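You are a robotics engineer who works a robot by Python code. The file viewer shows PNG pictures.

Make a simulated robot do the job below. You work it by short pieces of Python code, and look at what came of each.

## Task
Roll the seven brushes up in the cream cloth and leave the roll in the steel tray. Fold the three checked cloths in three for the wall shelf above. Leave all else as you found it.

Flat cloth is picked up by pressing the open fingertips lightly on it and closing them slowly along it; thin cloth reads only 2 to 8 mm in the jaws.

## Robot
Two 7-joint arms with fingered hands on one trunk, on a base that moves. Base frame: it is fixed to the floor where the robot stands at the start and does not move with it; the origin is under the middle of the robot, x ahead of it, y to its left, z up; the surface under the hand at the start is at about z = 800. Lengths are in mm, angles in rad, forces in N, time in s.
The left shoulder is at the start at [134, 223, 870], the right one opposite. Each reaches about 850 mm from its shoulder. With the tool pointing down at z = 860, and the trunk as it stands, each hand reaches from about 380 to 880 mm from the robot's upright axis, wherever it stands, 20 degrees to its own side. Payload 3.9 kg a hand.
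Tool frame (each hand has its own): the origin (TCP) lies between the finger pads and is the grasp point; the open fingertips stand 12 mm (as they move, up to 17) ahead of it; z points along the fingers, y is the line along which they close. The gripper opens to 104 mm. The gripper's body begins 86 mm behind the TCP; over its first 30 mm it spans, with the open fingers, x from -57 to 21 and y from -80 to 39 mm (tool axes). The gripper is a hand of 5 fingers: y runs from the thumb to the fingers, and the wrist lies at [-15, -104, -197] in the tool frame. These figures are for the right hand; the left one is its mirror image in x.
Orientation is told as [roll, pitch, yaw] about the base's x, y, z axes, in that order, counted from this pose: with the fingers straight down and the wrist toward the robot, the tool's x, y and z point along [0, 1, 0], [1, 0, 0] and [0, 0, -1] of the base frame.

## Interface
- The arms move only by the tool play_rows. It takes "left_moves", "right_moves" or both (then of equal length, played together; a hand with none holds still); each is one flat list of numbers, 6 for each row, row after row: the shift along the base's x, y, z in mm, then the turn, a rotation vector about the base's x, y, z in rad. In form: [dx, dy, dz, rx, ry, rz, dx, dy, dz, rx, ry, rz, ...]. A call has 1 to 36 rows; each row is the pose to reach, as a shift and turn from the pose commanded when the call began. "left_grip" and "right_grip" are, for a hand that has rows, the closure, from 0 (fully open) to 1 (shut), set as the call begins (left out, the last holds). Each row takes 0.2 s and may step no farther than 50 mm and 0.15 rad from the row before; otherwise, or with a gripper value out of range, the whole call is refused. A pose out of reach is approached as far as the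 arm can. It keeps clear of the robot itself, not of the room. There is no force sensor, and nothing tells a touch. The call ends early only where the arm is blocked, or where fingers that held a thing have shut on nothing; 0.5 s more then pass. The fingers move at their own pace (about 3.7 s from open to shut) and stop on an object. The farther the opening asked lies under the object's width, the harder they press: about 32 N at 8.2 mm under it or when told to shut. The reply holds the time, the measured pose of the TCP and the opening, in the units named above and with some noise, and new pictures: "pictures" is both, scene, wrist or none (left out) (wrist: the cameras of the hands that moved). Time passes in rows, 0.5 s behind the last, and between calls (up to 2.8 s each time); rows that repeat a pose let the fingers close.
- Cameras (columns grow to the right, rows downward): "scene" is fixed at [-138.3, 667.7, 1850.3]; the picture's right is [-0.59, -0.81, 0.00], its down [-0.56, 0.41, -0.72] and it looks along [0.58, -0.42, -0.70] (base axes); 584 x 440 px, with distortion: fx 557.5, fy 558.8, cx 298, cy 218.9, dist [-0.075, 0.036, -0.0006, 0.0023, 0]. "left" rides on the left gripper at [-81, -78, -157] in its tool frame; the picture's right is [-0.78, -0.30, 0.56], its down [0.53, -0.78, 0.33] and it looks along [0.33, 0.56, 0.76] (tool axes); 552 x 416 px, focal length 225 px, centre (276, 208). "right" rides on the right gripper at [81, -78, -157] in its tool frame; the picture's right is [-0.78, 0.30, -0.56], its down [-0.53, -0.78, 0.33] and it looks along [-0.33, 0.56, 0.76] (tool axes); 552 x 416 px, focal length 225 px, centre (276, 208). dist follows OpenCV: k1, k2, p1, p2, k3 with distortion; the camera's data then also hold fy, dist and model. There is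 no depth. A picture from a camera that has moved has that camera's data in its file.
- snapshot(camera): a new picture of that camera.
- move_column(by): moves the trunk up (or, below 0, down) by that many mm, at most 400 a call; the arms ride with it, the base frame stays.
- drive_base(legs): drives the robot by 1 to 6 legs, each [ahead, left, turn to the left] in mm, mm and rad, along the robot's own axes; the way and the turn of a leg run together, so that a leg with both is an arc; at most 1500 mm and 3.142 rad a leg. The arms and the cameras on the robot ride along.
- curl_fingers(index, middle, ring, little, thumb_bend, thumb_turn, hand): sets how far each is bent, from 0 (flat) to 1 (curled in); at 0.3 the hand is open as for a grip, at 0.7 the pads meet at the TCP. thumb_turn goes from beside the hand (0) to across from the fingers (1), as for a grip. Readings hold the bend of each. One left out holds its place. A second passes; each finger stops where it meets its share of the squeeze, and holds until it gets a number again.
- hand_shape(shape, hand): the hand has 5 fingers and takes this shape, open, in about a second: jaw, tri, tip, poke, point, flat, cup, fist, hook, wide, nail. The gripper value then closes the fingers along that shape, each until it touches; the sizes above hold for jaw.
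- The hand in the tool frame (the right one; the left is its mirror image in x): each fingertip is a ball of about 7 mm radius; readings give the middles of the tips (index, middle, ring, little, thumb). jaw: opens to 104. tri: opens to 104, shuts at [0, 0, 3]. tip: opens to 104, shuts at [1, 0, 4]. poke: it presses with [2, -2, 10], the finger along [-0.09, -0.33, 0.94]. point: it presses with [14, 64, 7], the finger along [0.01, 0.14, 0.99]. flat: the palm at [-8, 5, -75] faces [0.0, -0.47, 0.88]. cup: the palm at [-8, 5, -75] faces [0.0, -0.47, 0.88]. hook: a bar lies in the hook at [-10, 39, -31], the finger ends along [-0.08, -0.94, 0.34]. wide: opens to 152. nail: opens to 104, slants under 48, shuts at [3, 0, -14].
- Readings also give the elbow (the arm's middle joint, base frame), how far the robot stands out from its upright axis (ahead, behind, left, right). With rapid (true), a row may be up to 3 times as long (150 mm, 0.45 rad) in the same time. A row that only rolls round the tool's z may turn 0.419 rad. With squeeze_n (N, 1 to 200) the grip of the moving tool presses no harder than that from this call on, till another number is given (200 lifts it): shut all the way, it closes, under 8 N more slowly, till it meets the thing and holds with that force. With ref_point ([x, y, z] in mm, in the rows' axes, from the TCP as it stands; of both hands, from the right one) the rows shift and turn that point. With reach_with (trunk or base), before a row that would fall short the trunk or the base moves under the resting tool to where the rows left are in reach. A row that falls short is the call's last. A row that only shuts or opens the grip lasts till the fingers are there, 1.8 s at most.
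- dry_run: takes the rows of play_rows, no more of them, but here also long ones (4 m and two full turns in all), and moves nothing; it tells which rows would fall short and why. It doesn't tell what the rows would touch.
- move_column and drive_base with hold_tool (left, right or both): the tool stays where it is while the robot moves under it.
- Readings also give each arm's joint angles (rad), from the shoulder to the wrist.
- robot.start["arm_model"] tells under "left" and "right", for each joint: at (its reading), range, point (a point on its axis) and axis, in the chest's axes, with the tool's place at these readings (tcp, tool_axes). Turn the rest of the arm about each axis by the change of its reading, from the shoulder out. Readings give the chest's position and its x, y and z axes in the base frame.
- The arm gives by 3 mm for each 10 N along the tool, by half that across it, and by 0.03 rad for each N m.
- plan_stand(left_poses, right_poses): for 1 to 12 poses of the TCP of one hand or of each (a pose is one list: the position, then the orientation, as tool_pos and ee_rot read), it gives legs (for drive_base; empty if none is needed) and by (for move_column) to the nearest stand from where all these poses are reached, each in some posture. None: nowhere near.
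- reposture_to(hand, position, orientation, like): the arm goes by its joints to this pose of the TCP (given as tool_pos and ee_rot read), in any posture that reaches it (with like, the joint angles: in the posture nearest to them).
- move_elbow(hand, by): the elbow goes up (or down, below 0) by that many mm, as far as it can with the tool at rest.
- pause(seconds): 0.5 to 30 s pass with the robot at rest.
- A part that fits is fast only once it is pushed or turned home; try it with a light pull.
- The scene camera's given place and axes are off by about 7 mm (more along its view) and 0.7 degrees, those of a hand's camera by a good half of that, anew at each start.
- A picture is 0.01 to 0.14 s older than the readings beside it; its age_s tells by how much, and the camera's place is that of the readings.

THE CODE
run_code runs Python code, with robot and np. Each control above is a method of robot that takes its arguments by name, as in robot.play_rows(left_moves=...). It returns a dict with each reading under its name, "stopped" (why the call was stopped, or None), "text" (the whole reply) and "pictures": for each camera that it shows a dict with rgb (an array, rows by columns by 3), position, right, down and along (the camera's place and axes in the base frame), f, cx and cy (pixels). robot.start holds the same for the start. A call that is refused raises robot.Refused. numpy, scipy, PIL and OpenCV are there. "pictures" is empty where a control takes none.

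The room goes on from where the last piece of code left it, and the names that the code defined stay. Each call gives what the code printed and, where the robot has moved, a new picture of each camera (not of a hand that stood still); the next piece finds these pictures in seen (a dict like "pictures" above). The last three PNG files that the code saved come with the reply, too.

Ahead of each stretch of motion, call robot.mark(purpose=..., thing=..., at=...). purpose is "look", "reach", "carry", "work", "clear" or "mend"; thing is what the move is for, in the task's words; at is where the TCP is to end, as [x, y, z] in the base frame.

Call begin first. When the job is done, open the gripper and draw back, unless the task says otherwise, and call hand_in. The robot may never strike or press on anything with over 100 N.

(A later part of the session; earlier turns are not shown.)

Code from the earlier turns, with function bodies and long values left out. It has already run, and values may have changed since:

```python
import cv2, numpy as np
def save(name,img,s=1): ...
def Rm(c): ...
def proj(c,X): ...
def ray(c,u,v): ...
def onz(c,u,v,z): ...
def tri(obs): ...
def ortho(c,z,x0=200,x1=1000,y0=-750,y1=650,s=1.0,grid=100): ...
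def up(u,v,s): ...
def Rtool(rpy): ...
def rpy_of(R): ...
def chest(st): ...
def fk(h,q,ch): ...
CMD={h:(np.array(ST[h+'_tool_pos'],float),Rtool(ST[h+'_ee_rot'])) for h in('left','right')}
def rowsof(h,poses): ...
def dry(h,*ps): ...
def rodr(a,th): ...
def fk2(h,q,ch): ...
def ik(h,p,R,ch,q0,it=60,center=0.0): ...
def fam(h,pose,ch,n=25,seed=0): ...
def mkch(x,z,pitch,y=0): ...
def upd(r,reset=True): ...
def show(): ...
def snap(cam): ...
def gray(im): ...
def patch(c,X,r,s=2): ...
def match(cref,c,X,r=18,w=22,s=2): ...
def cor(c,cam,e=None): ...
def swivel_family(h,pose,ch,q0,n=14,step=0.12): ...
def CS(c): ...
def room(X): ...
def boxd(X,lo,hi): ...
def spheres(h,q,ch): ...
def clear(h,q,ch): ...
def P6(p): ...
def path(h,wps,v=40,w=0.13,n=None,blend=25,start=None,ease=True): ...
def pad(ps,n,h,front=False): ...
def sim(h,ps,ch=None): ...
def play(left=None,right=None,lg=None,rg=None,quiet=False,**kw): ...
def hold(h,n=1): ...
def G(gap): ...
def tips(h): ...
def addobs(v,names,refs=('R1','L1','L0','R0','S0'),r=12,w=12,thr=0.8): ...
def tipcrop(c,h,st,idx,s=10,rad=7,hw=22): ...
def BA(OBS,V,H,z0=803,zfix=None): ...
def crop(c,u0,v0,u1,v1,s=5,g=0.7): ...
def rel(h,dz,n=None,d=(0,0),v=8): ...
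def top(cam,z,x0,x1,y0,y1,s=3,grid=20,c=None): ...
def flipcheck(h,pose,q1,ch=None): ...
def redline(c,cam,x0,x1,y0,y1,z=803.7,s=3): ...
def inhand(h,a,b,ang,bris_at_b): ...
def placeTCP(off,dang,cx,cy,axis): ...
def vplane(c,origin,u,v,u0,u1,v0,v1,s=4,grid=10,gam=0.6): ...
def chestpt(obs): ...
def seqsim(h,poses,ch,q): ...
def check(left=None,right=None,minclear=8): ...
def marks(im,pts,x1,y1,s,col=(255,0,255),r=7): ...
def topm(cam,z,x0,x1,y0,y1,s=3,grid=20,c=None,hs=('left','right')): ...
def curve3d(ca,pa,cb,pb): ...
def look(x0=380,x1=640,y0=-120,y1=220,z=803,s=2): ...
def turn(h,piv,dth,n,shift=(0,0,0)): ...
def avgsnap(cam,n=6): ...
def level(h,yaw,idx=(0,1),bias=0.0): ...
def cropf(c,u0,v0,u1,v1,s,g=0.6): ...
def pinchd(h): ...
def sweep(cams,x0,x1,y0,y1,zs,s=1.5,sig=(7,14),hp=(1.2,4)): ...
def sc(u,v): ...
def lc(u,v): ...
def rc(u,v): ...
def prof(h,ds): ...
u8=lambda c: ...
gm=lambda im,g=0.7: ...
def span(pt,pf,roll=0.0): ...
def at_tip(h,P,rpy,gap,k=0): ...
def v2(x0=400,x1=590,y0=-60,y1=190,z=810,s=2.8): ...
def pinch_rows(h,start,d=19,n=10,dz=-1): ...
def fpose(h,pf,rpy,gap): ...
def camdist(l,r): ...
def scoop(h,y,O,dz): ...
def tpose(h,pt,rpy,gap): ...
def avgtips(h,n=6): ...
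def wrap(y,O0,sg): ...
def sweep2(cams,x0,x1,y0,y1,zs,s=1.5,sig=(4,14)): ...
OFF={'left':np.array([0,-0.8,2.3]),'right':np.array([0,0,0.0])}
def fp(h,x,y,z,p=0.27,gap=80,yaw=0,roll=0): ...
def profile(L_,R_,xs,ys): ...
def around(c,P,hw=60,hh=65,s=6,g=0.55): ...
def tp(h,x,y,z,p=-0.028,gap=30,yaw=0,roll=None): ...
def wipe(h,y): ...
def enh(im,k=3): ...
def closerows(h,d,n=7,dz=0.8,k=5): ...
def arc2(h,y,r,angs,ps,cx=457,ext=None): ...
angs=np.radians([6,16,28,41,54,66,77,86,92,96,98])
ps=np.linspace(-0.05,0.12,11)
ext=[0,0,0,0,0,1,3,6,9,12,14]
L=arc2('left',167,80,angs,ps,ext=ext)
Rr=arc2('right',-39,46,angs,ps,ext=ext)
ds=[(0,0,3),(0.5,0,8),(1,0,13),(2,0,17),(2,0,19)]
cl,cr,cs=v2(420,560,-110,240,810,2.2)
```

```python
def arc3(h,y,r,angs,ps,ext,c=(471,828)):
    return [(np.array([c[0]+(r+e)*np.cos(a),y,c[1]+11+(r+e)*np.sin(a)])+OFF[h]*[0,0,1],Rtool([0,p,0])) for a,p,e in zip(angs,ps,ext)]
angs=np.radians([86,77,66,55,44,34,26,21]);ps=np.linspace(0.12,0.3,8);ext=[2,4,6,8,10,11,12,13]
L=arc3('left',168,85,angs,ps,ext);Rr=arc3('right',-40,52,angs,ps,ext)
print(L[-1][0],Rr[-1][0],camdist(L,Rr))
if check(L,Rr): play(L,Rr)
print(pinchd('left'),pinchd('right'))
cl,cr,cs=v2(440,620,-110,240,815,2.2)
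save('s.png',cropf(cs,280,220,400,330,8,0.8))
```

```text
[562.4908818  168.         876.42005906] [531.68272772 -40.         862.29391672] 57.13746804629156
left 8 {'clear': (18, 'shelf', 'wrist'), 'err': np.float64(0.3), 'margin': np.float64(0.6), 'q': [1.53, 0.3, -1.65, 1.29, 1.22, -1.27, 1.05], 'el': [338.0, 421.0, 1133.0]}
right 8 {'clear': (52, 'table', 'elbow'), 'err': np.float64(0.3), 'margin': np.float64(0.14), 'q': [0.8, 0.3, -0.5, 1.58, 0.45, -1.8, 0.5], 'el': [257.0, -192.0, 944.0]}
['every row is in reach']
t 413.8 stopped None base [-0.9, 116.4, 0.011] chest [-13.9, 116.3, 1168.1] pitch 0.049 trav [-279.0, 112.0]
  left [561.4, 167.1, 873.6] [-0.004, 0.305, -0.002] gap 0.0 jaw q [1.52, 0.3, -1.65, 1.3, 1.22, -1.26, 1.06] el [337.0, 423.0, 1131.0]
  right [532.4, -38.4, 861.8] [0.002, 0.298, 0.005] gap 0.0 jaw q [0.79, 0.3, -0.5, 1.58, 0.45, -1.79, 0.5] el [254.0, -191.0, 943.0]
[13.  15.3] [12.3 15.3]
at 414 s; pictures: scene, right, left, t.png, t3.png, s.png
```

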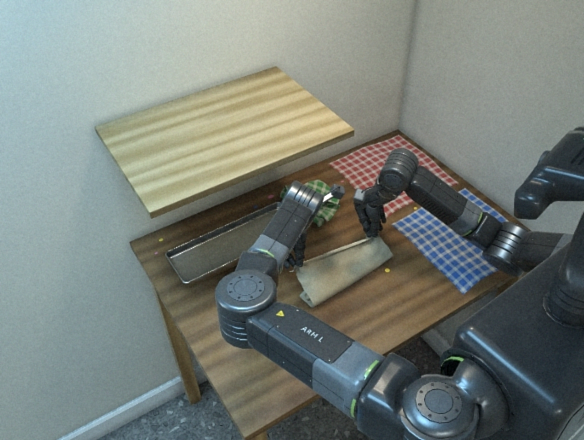

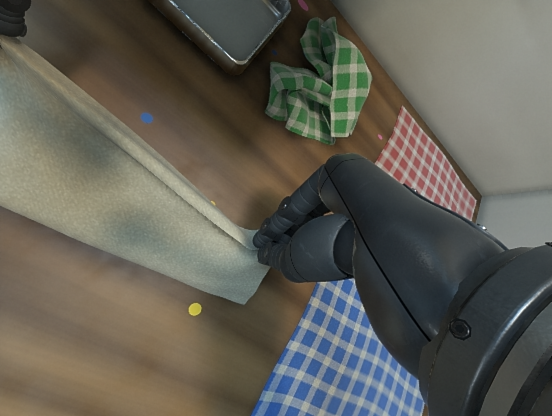

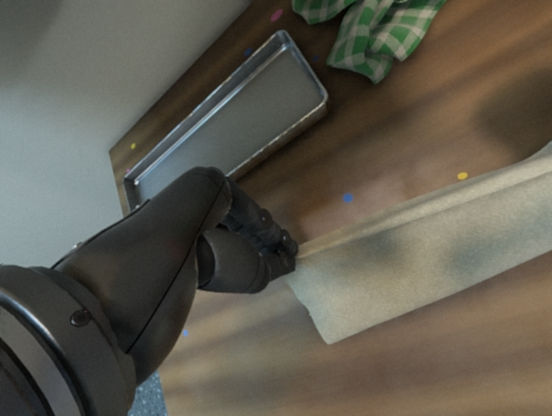

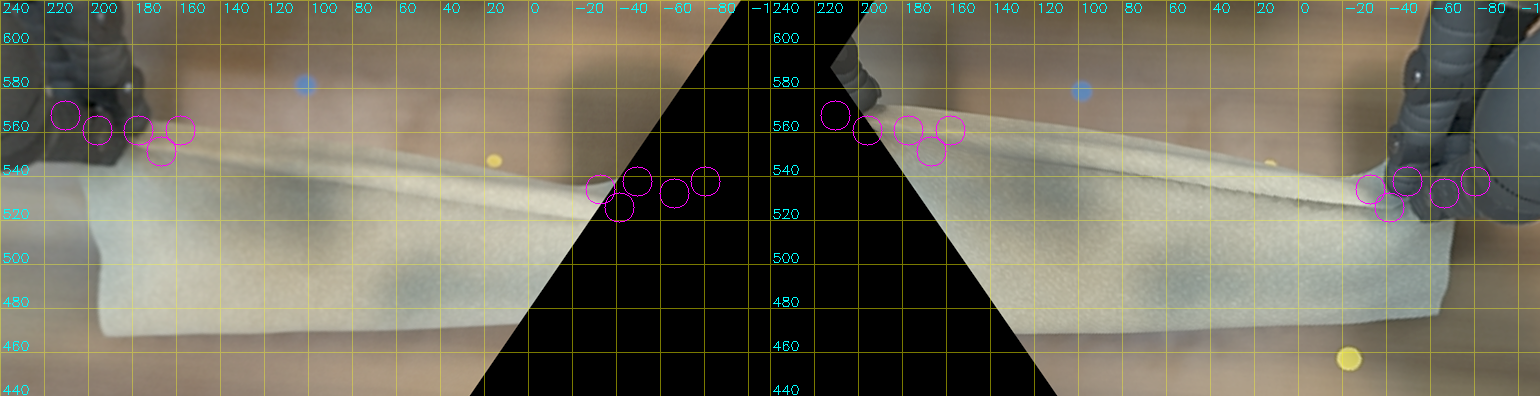

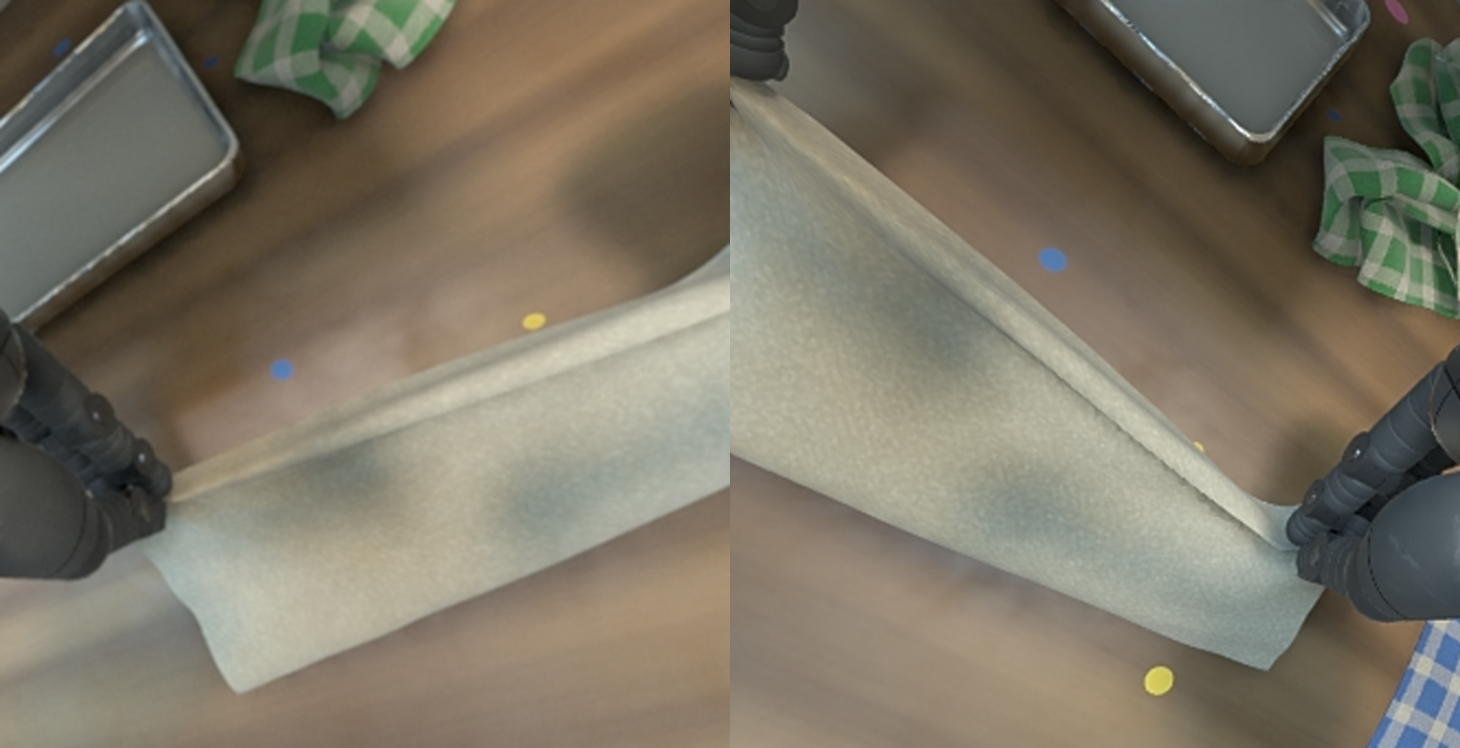

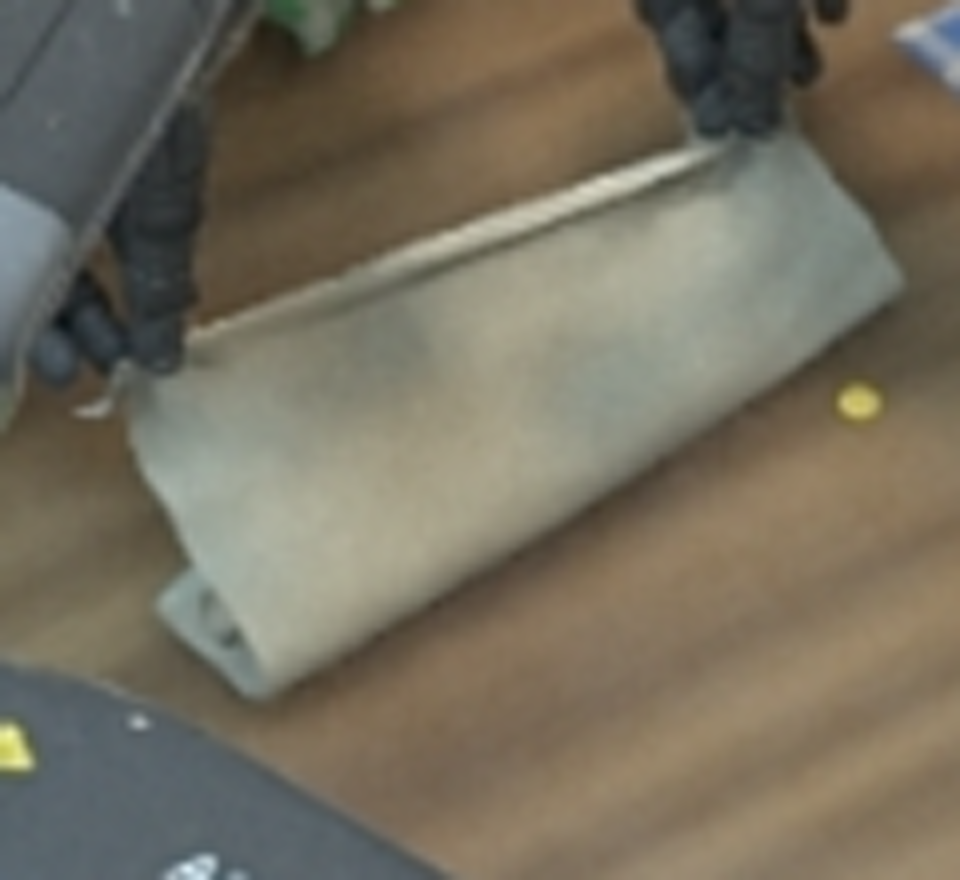

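```python
S_=cor(cs,'scene');print('inner fold L',onz(S_,280+158/8,220+605/8,806))
angs=np.radians([21,20,17,12,7,3,0]);ps=np.linspace(0.3,0.36,7);ext=[17,22,25,26,26,26,26]
L=arc3('left',168,85,angs-np.radians([0,0,1,2,3,4,5]),ps,ext);Rr=arc3('right',-40,52,angs,ps,ext)
print(L[-1][0],Rr[-1][0],camdist(L,Rr))
if check(L,Rr): play(L,Rr)
print(pinchd('left'),pinchd('right'))
cl,cr,cs=v2(440,620,-110,240,815,2.2)
save('s.png',cropf(cs,280,220,400,330,8,0.8))
```

```text
inner fold L [513.40378547 193.68390305 806.        ]
[581.57761149 168.         831.62571256] [549. -40. 839.] 56.78716022019451
left 7 {'clear': (7, 'shelf', 'wrist'), 'err': np.float64(0.4), 'margin': np.float64(0.61), 'q': [1.46, 0.21, -1.65, 1.06, 1.26, -1.21, 0.91], 'el': [341.0, 392.0, 1109.0]}
CLEARANCE
right 7 {'clear': (47, 'shelf', 'wrist'), 'err': np.float64(0.1), 'margin': np.float64(0.21), 'q': [0.84, 0.27, -0.52, 1.41, 0.46, -1.74, 0.46], 'el': [268.0, -180.0, 951.0]}
['every row is in reach']
[13.  15.3] [12.3 15.3]
at 414 s; pictures: scene, t.png, t3.png, s.png
```

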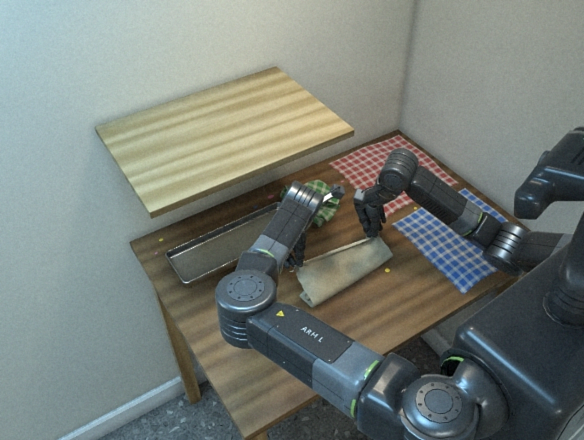

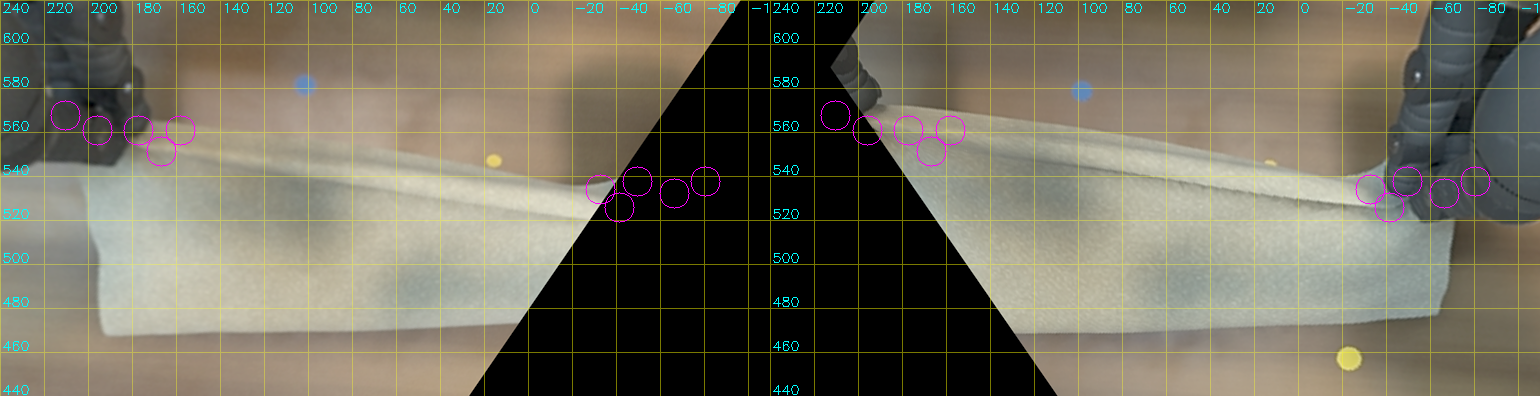

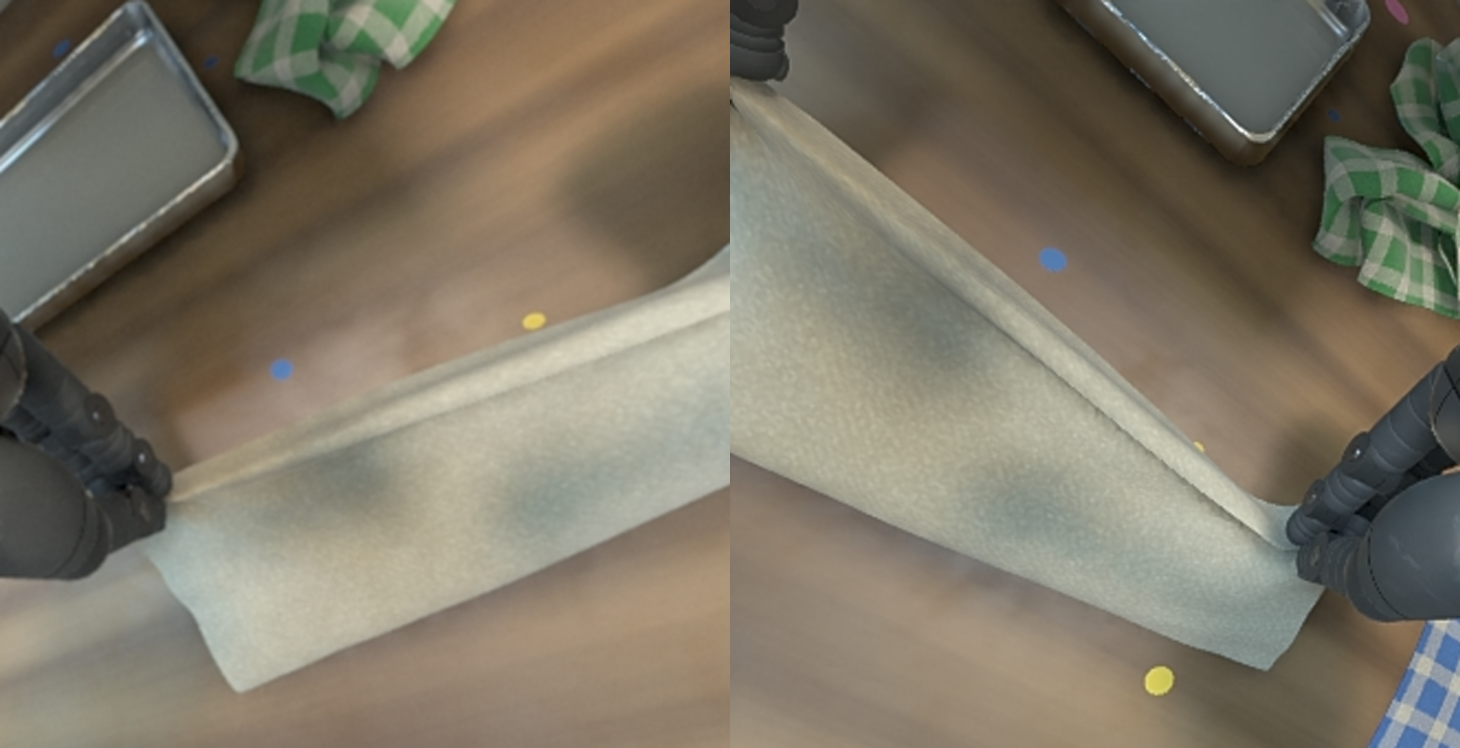

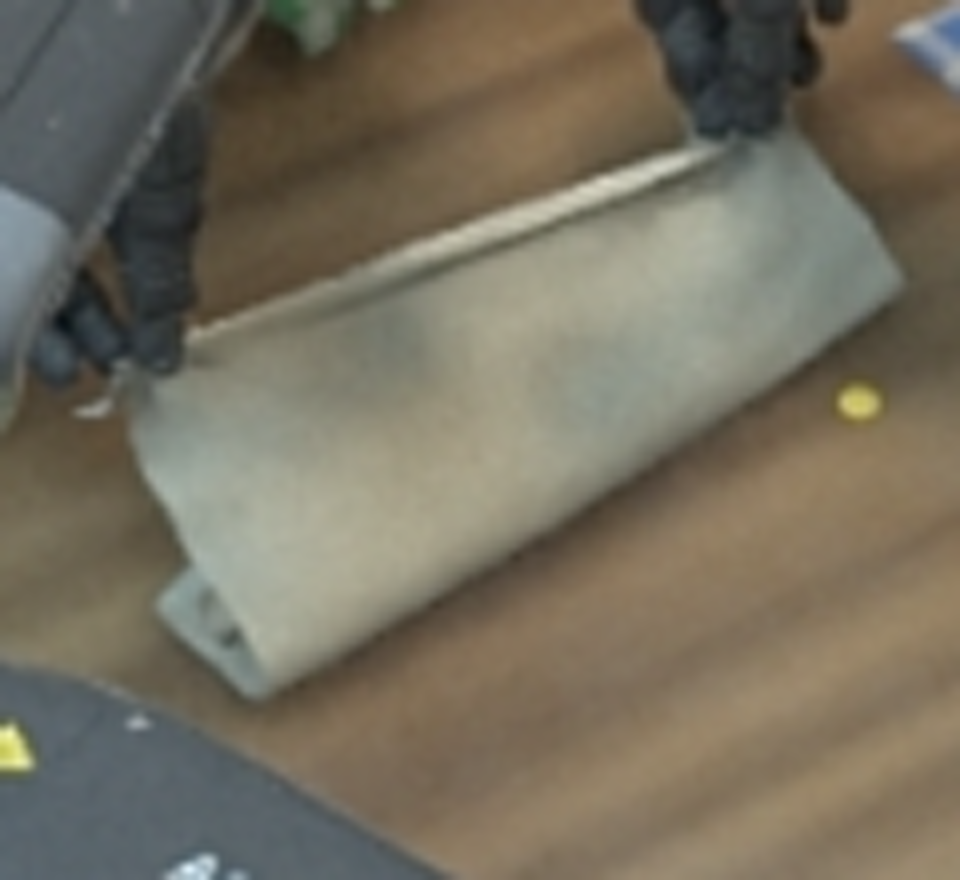

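```python
L=arc3('left',168,85,angs-np.radians([1,2,3,4,5,6,7]),[0.24,0.18,0.15,0.15,0.18,0.22,0.25],ext)
print(camdist(L,Rr))
if check(L,Rr): play(L,Rr)
print(pinchd('left'),pinchd('right'))
cl,cr,cs=v2(440,620,-110,240,815,2.2)
save('s.png',cropf(cs,280,220,400,330,8,0.8))
```

```text
46.182116289918326
left 7 {'clear': (27, 'shelf', 'wrist'), 'err': np.float64(0.4), 'margin': np.float64(0.67), 'q': [1.46, 0.27, -1.69, 1.2, 1.14, -1.14, 1.05], 'el': [338.0, 410.0, 1109.0]}
right 7 {'clear': (47, 'shelf', 'wrist'), 'err': np.float64(0.1), 'margin': np.float64(0.21), 'q': [0.84, 0.27, -0.52, 1.41, 0.46, -1.74, 0.46], 'el': [268.0, -180.0, 951.0]}
['every row is in reach']
t 416.0 stopped None base [-0.9, 116.4, 0.011] chest [-14.0, 116.3, 1168.5] pitch 0.049 trav [-279.0, 112.0]
  left [580.1, 167.1, 826.0] [-0.005, 0.253, -0.005] gap 0.0 jaw q [1.45, 0.26, -1.69, 1.2, 1.13, -1.13, 1.05] el [336.0, 411.0, 1107.0]
  right [549.3, -38.3, 838.3] [0.002, 0.36, 0.005] gap 0.0 jaw q [0.83, 0.26, -0.52, 1.41, 0.45, -1.73, 0.46] el [265.0, -179.0, 950.0]
[13.  15.3] [11.1 15.2]
at 416 s; pictures: scene, right, left, t.png, t3.png, s.png
```

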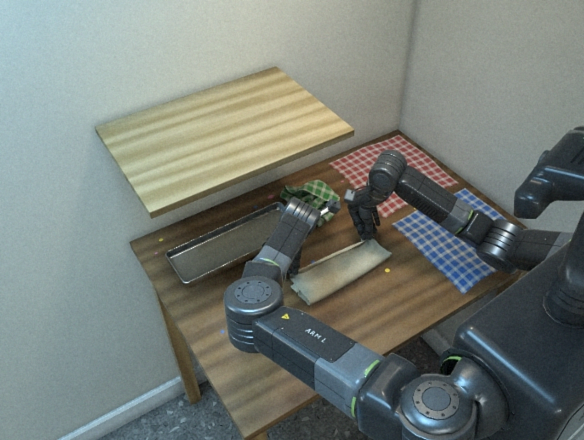

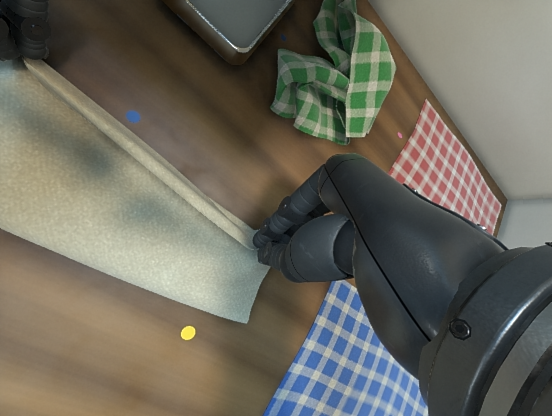

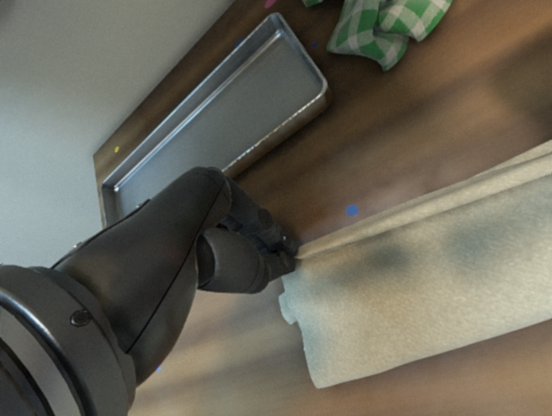

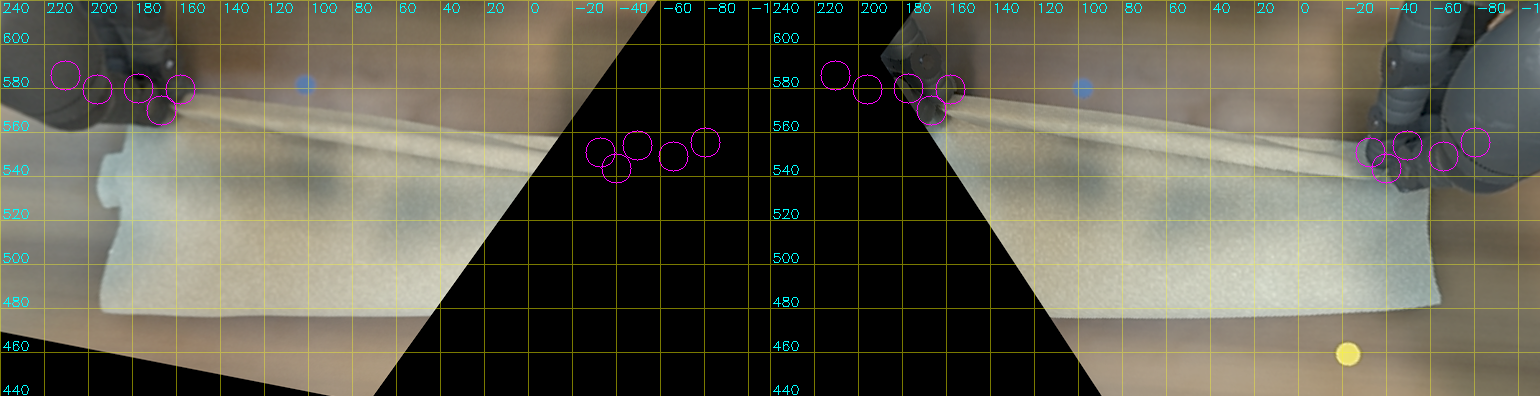

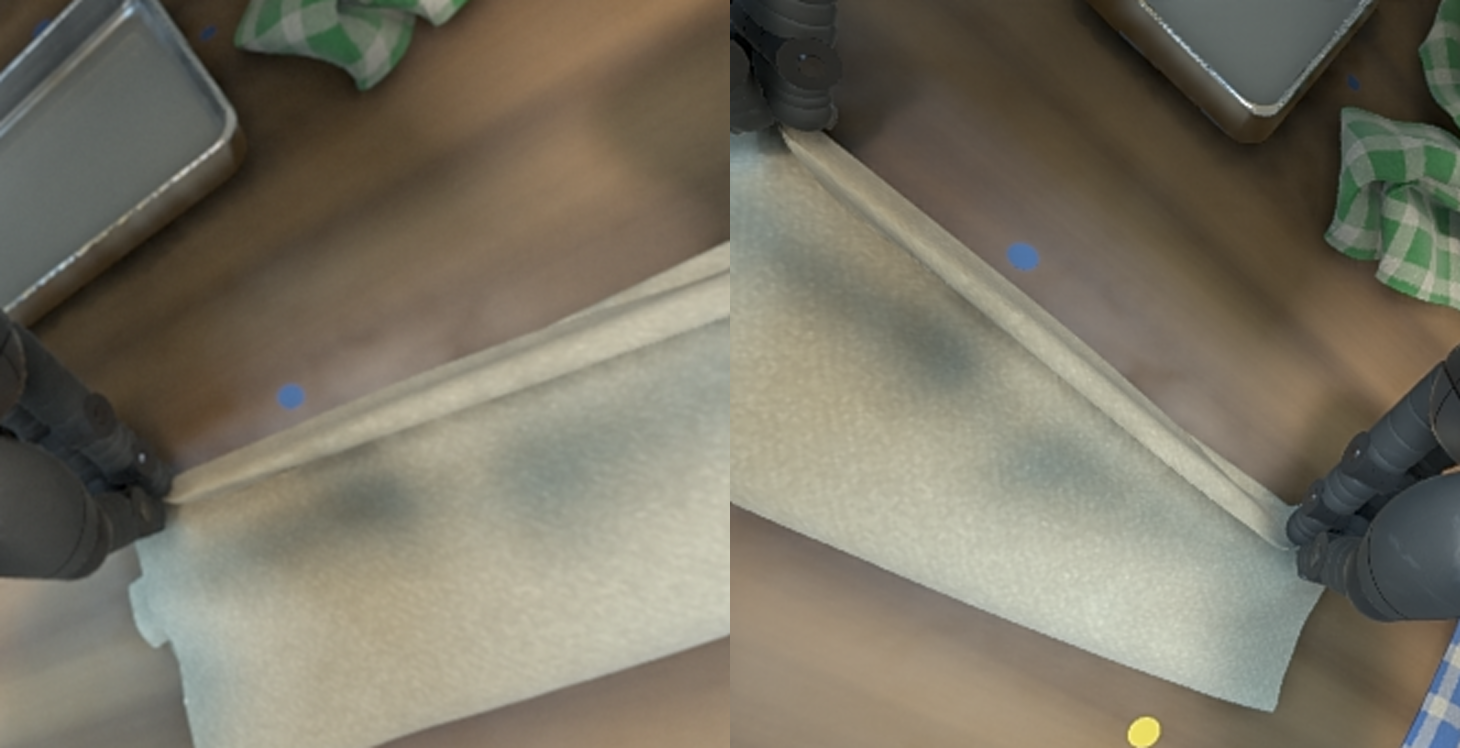

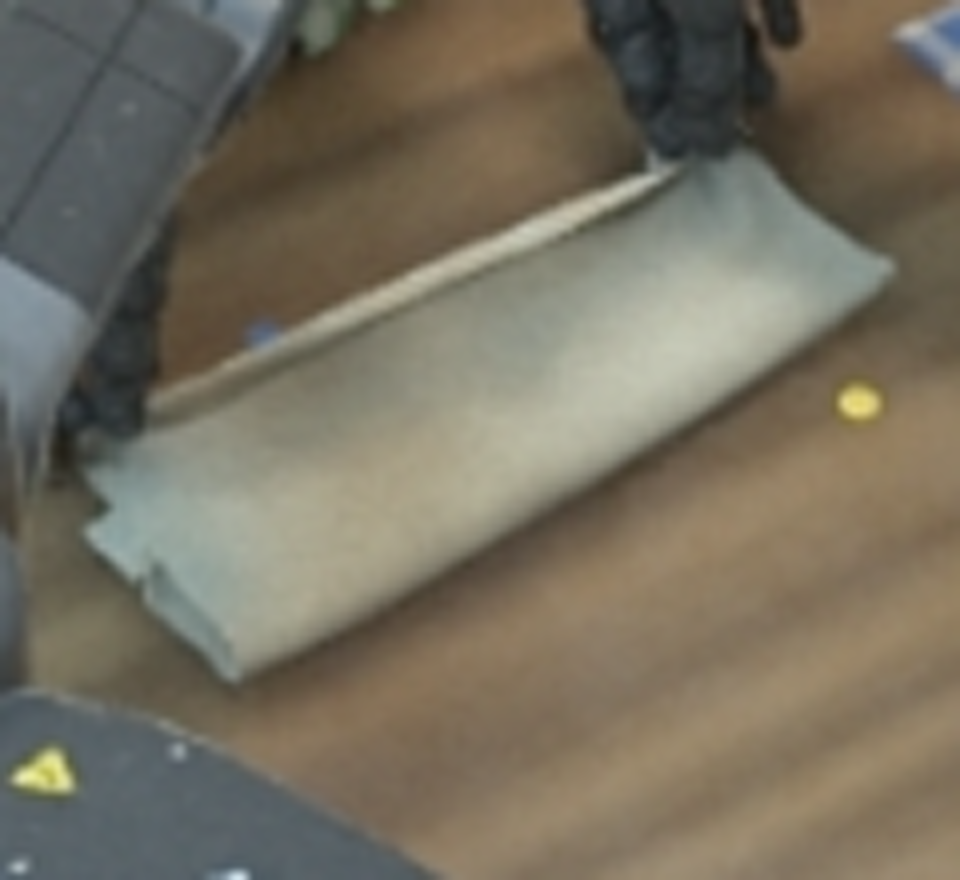

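```python
dl=[(1,0,0),(3,0,0),(7,0,0),(14,0,-1),(23,0,-2),(33,0,-1),(40,0,4),(42,2,14),(36,5,24)]
L=[(p,Rtool([0,0.25-0.03*i,0])) for i,(p,R) in enumerate(prof('left',dl))]
dr=[(1,0,0),(3,0,0),(7,0,-1),(14,0,-3),(23,0,-6),(33,0,-8),(42,0,-5),(47,-2,4),(45,-5,14)]
Rr=[(p,Rtool([0,0.36-0.04*i,0])) for i,(p,R) in enumerate(prof('right',dr))]
print(camdist(L,Rr))
if check(L,Rr):
    robot.mark(purpose='clear',thing='cream cloth',at=L[-1][0].round().tolist())
    play(L,Rr,lg=G(30),rg=G(30))
cl,cr,cs=v2(460,640,-110,240,812,2.2)
save('s.png',cropf(cs,280,220,400,330,8,0.8))
```

```text
49.90781406018532
left 9 {'clear': (51, 'shelf', 'wrist'), 'err': np.float64(0.4), 'margin': np.float64(0.66), 'q': [1.49, 0.31, -1.73, 1.29, 0.9, -1.05, 1.22], 'el': [336.0, 423.0, 1118.0]}
right 9 {'clear': (53, 'shelf', 'wrist'), 'err': np.float64(0.4), 'margin': np.float64(0.27), 'q': [0.78, 0.31, -0.52, 1.52, 0.32, -1.48, 0.49], 'el': [252.0, -195.0, 939.0]}
['every row is in reach']
t 418.3 stopped None base [-0.9, 116.4, 0.011] chest [-14.5, 116.2, 1168.7] pitch 0.049 trav [-279.0, 112.0]
  left [617.0, 174.3, 849.9] [-0.005, 0.009, -0.003] gap 29.8 jaw q [1.48, 0.31, -1.73, 1.29, 0.89, -1.04, 1.22] el [334.0, 426.0, 1116.0]
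  right [594.7, -45.1, 852.6] [0.002, 0.037, 0.005] gap 32.3 jaw q [0.78, 0.32, -0.53, 1.52, 0.33, -1.46, 0.49] el [249.0, -197.0, 940.0]
at 418 s; pictures: scene, right, left, t.png, t3.png, s.png
```

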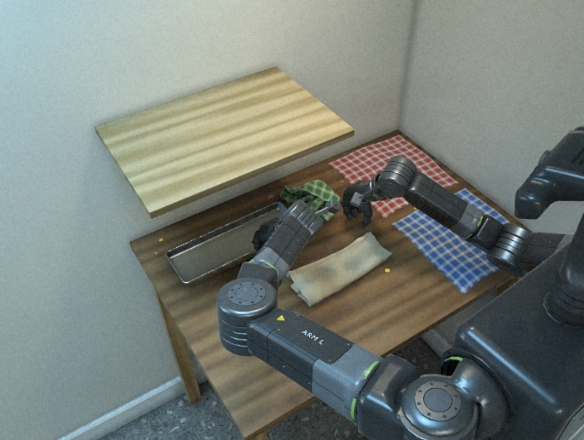

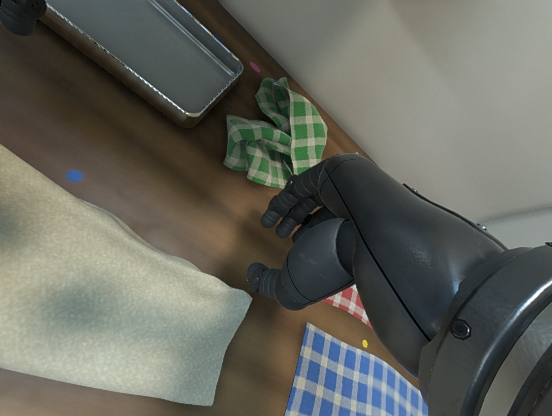

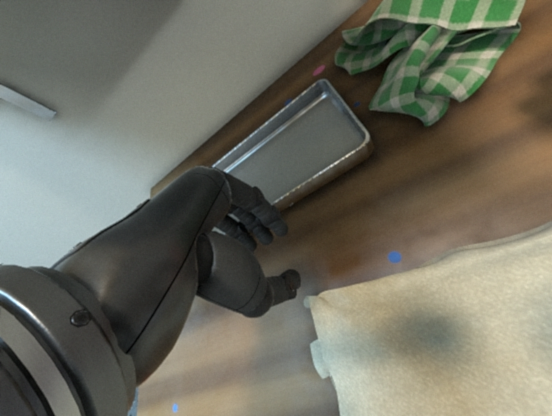

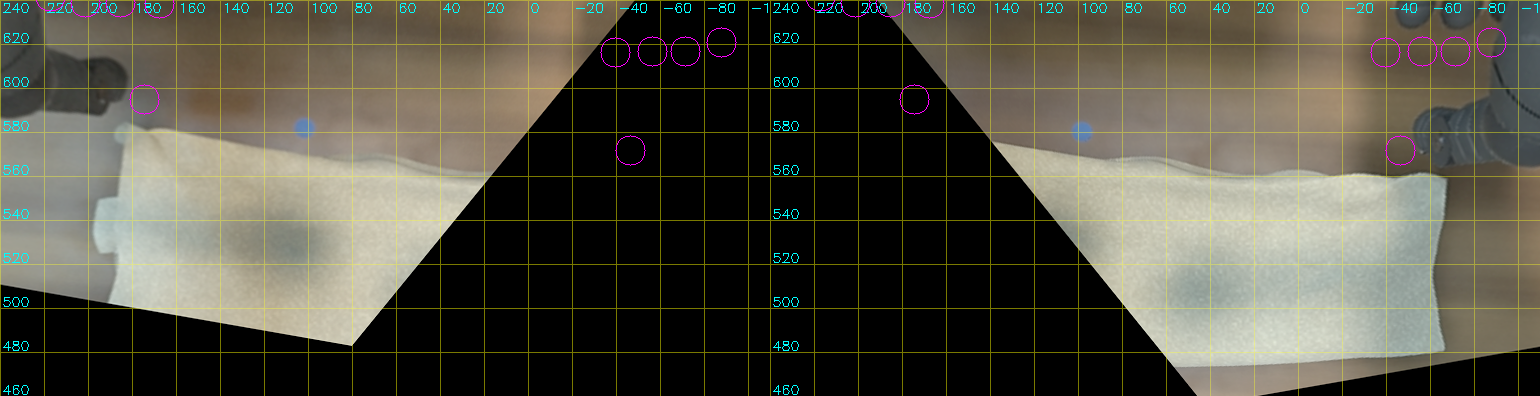

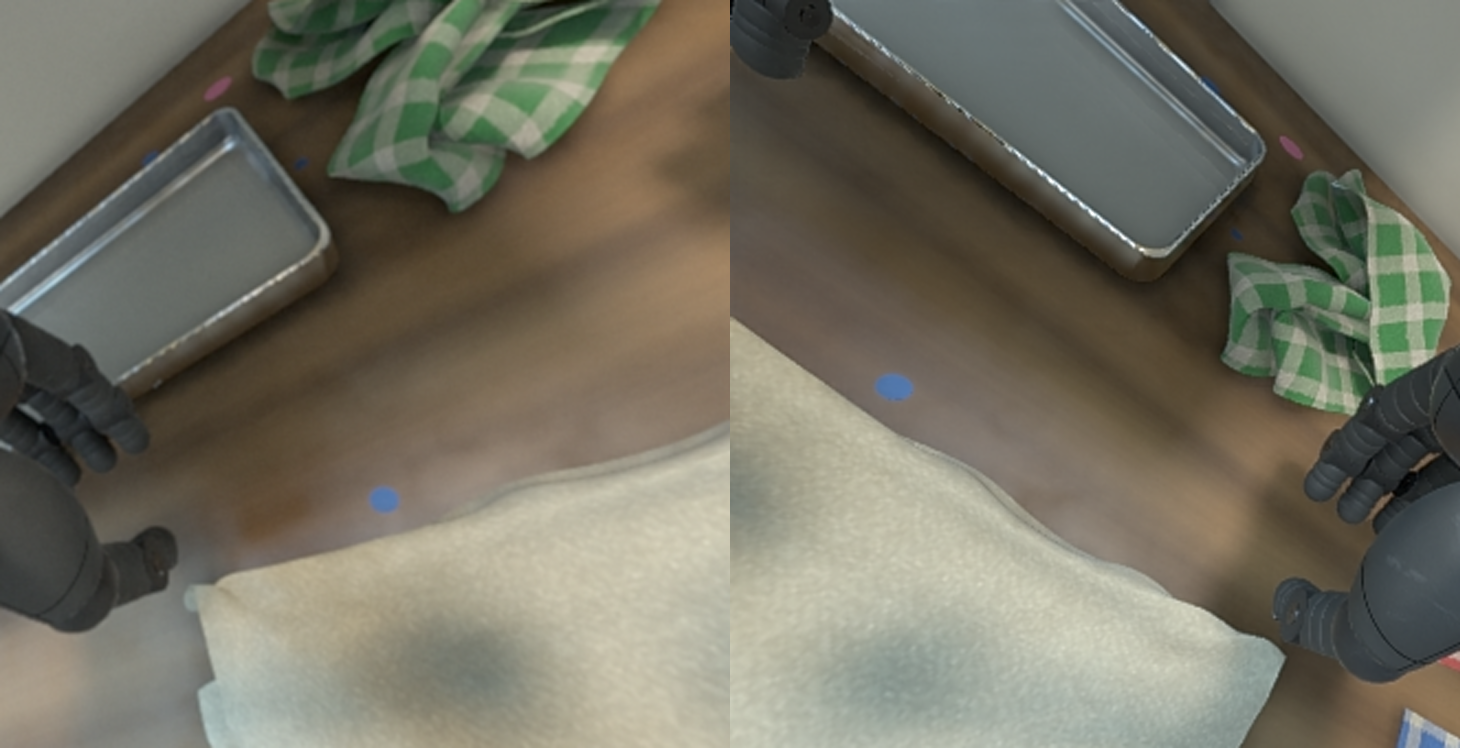

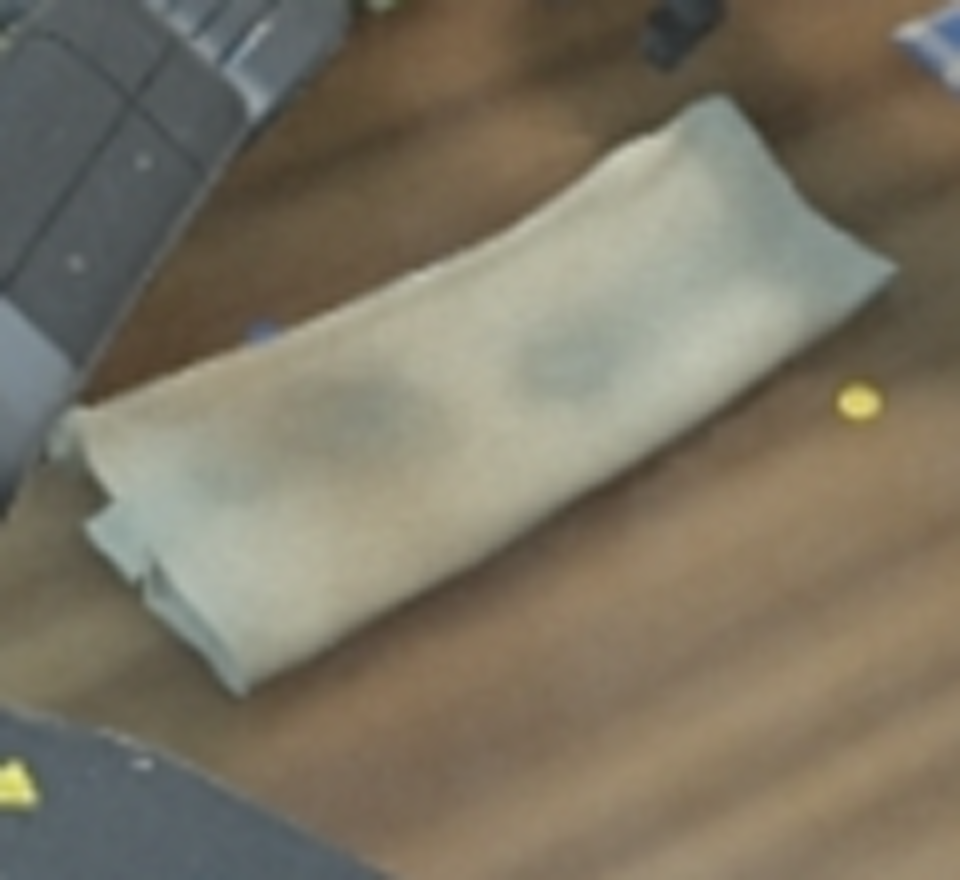

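```python
cl=avgsnap('left',12);cr=avgsnap('right',12);L_,R_=cor(cl,'left'),cor(cr,'right')
profile(L_,R_,range(580,470,-5),(115,100,85,70,55,40))
```

```text
(115, 100, 85, 70, 55, 40)
580 800/0.6 801/0.8 802/0.8 802/0.6 801/0.7 800/0.7
575 800/0.5 801/0.6 803/0.6 802/0.6 801/0.7 801/0.8
570 820/0.3 845/0.4 844/0.4 804/0.5 803/0.6 803/0.7
565 822/0.5 822/0.6 821/0.4 804/0.3 806/0.5 798/0.5
560 821/0.4 822/0.6 822/0.6 822/0.6 823/0.5 799/0.3
555 818/0.2 819/0.3 820/0.5 821/0.5 823/0.4 824/0.1
550 818/0.2 819/0.5 819/0.7 819/0.7 819/0.6 820/0.3
545 849/0.1 819/0.3 818/0.6 818/0.7 819/0.7 819/0.3
540 836/0.2 849/0.3 818/0.6 818/0.7 818/0.6 818/0.3
535 847/0.3 847/0.5 818/0.6 818/0.8 817/0.6 818/0.2
530 828/0.2 834/0.3 819/0.6 818/0.7 818/0.5 820/0.3
525 802/0.3 819/0.3 819/0.5 820/0.7 819/0.4 819/0.2
520 798/0.2 801/0.2 820/0.4 820/0.6 821/0.4 824/0.2
515 804/0.1 802/0.1 820/0.4 820/0.5 820/0.4 820/0.2
510 798/0.1 799/0.2 799/0.2 819/0.3 818/0.2 798/0.1
505 798/0.1 798/0.1 799/0.2 810/0.2 812/0.2 814/0.1
500 849/-0.0 849/0.0 811/0.1 811/0.3 811/0.1 798/0.0
495 798/0.0 839/0.0 836/0.1 803/0.2 836/0.1 798/0.0
490 798/0.0 826/0.0 823/0.1 823/0.2 824/0.1 826/0.0
485 817/0.0 815/0.0 813/0.1 811/0.2 814/0.1 816/0.0
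480 805/0.0 803/0.0 800/0.2 799/0.2 801/0.1 802/0.0
475 798/0.0 798/0.0 798/0.1 798/0.1 798/0.1 798/0.0
at 418 s; pictures: none, as the robot has not moved
```

```python
L=path('left',[[600,240,848,-0.1,0,-0.05],[570,320,832,-0.3,-0.03,-0.15]],v=34)
Rr=path('right',[[585,-110,848,0.06,0,0.03],[580,-185,828,0.15,-0.03,0.1]],v=34)
if check(L,Rr):
    robot.mark(purpose='look',thing='roll of brushes in the cream cloth',at=[570,320,832])
    play(L,Rr,lg=G(62),rg=G(62))
cl=avgsnap('left',12);cr=avgsnap('right',12);cs=avgsnap('scene',8);L_,R_=cor(cl,'left'),cor(cr,'right')
save('t.png',np.hstack([gm(topm('left',803,455,600,140,240,7,10,c=u8(cl))),gm(topm('right',803,455,600,-110,-10,7,10,c=u8(cr)))]))
print(L_['position'],R_['position'])
```

```text
left 6 {'clear': (59, 'table', 'knuck'), 'err': np.float64(0.2), 'margin': np.float64(0.78), 'q': [1.4, 0.86, -1.72, 1.54, 1.19, -0.54, 0.81], 'el': [241.0, 577.0, 1111.0]}
right 6 {'clear': (56, 'side', 'elbow'), 'err': np.float64(0.0), 'margin': np.float64(0.55), 'q': [0.59, 0.61, -0.28, 1.5, 0.75, -1.2, 0.15], 'el': [186.0, -287.0, 939.0]}
['every row is in reach']
t 420.9 stopped None base [-0.9, 116.4, 0.011] chest [-14.9, 116.7, 1168.6] pitch 0.048 trav [-279.0, 112.0]
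  left [569.3, 320.4, 829.7] [-0.302, -0.03, -0.145] gap 61.1 jaw q [1.39, 0.86, -1.72, 1.54, 1.16, -0.53, 0.83] el [240.0, 578.0, 1108.0]
  right [579.9, -184.0, 828.2] [0.146, -0.03, 0.103] gap 60.2 jaw q [0.58, 0.6, -0.28, 1.5, 0.75, -1.19, 0.14] el [184.0, -285.0, 938.0]
[ 485.53685091  302.99306674 1000.6213056 ] [ 492.54037925 -142.12622339  988.01408697]
at 421 s; pictures: scene, right, left, t.png
```

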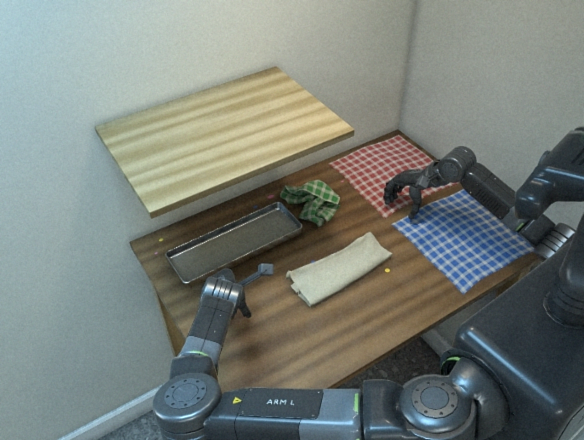

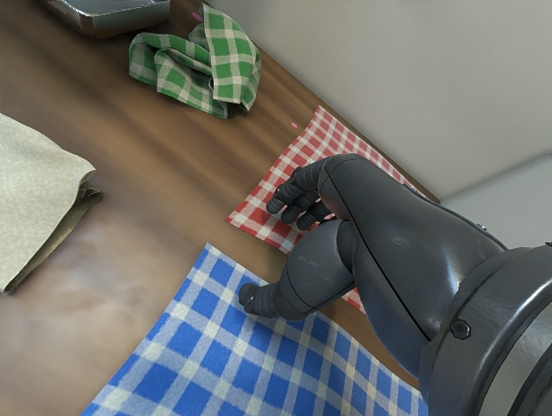

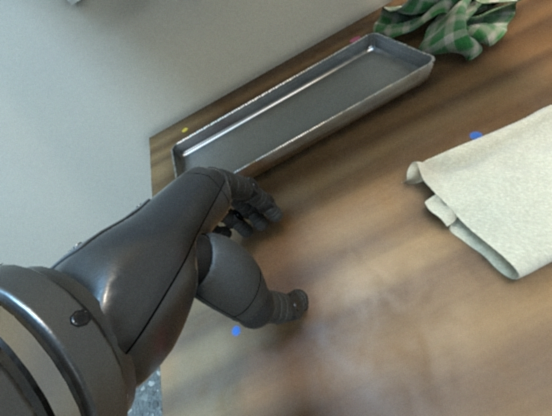

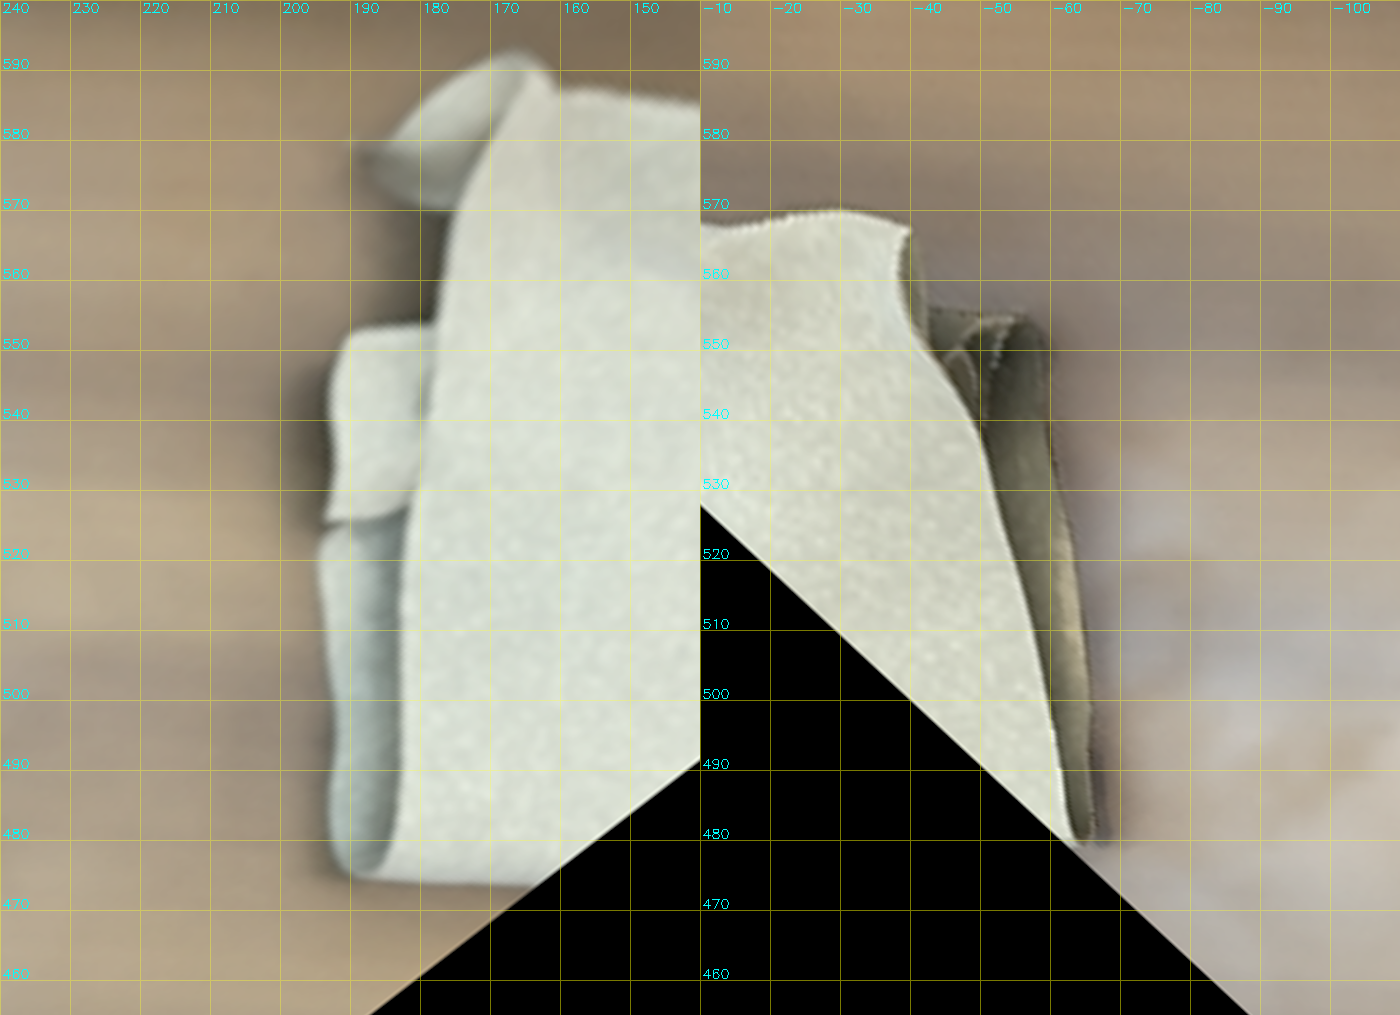

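```python
Rr=path('right',[[560,-100,856,0.05,0,0.05],fp('right',545,55,846,0.1,62),fp('right',543,60,832,0.1,62),fp('right',543,60,820,0.1,62)],v=[30,32,8,4])
if check(None,Rr):
    robot.mark(purpose='work',thing='cream cloth',at=Rr[-1][0].round().tolist())
    play(None,Rr)
print(tips('right').round(1))
cr=avgsnap('right',4);cl=avgsnap('left',4);cs=avgsnap('scene',4)
save('t.png',np.hstack([enh(cropf(cl,380,80,552,300,3.6,1.0),1.6),enh(cropf(cr,60,100,330,320,3.6,1.0),1.6)]))
```

```text
right 16 {'clear': (39, 'table', 'elbow'), 'err': np.float64(0.1), 'margin': np.float64(0.28), 'q': [0.67, 0.18, -0.7, 1.72, 0.18, -1.66, 0.72], 'el': [229.0, -150.0, 908.0]}
['every row is in reach']
t 425.1 stopped None base [-0.9, 116.4, 0.011] chest [-14.7, 118.0, 1168.0] pitch 0.049 trav [-279.0, 112.0]
  left [569.4, 321.1, 829.6] [-0.302, -0.03, -0.145] gap 61.1 jaw q [1.39, 0.86, -1.72, 1.54, 1.16, -0.54, 0.83] el [240.0, 578.0, 1108.0]
  right [505.1, 62.5, 827.6] [-0.005, 0.098, 0.003] gap 60.2 jaw q [0.7, 0.22, -0.75, 1.72, 0.22, -1.65, 0.77] el [233.0, -162.0, 914.0]
[[542.3  67.8 820. ]
 [542.6  51.3 819.6]
 [543.8  34.7 823.3]
 [546.7  20.1 836.4]
 [465.   62.2 828.1]]
at 425 s; pictures: scene, right, t.png
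```

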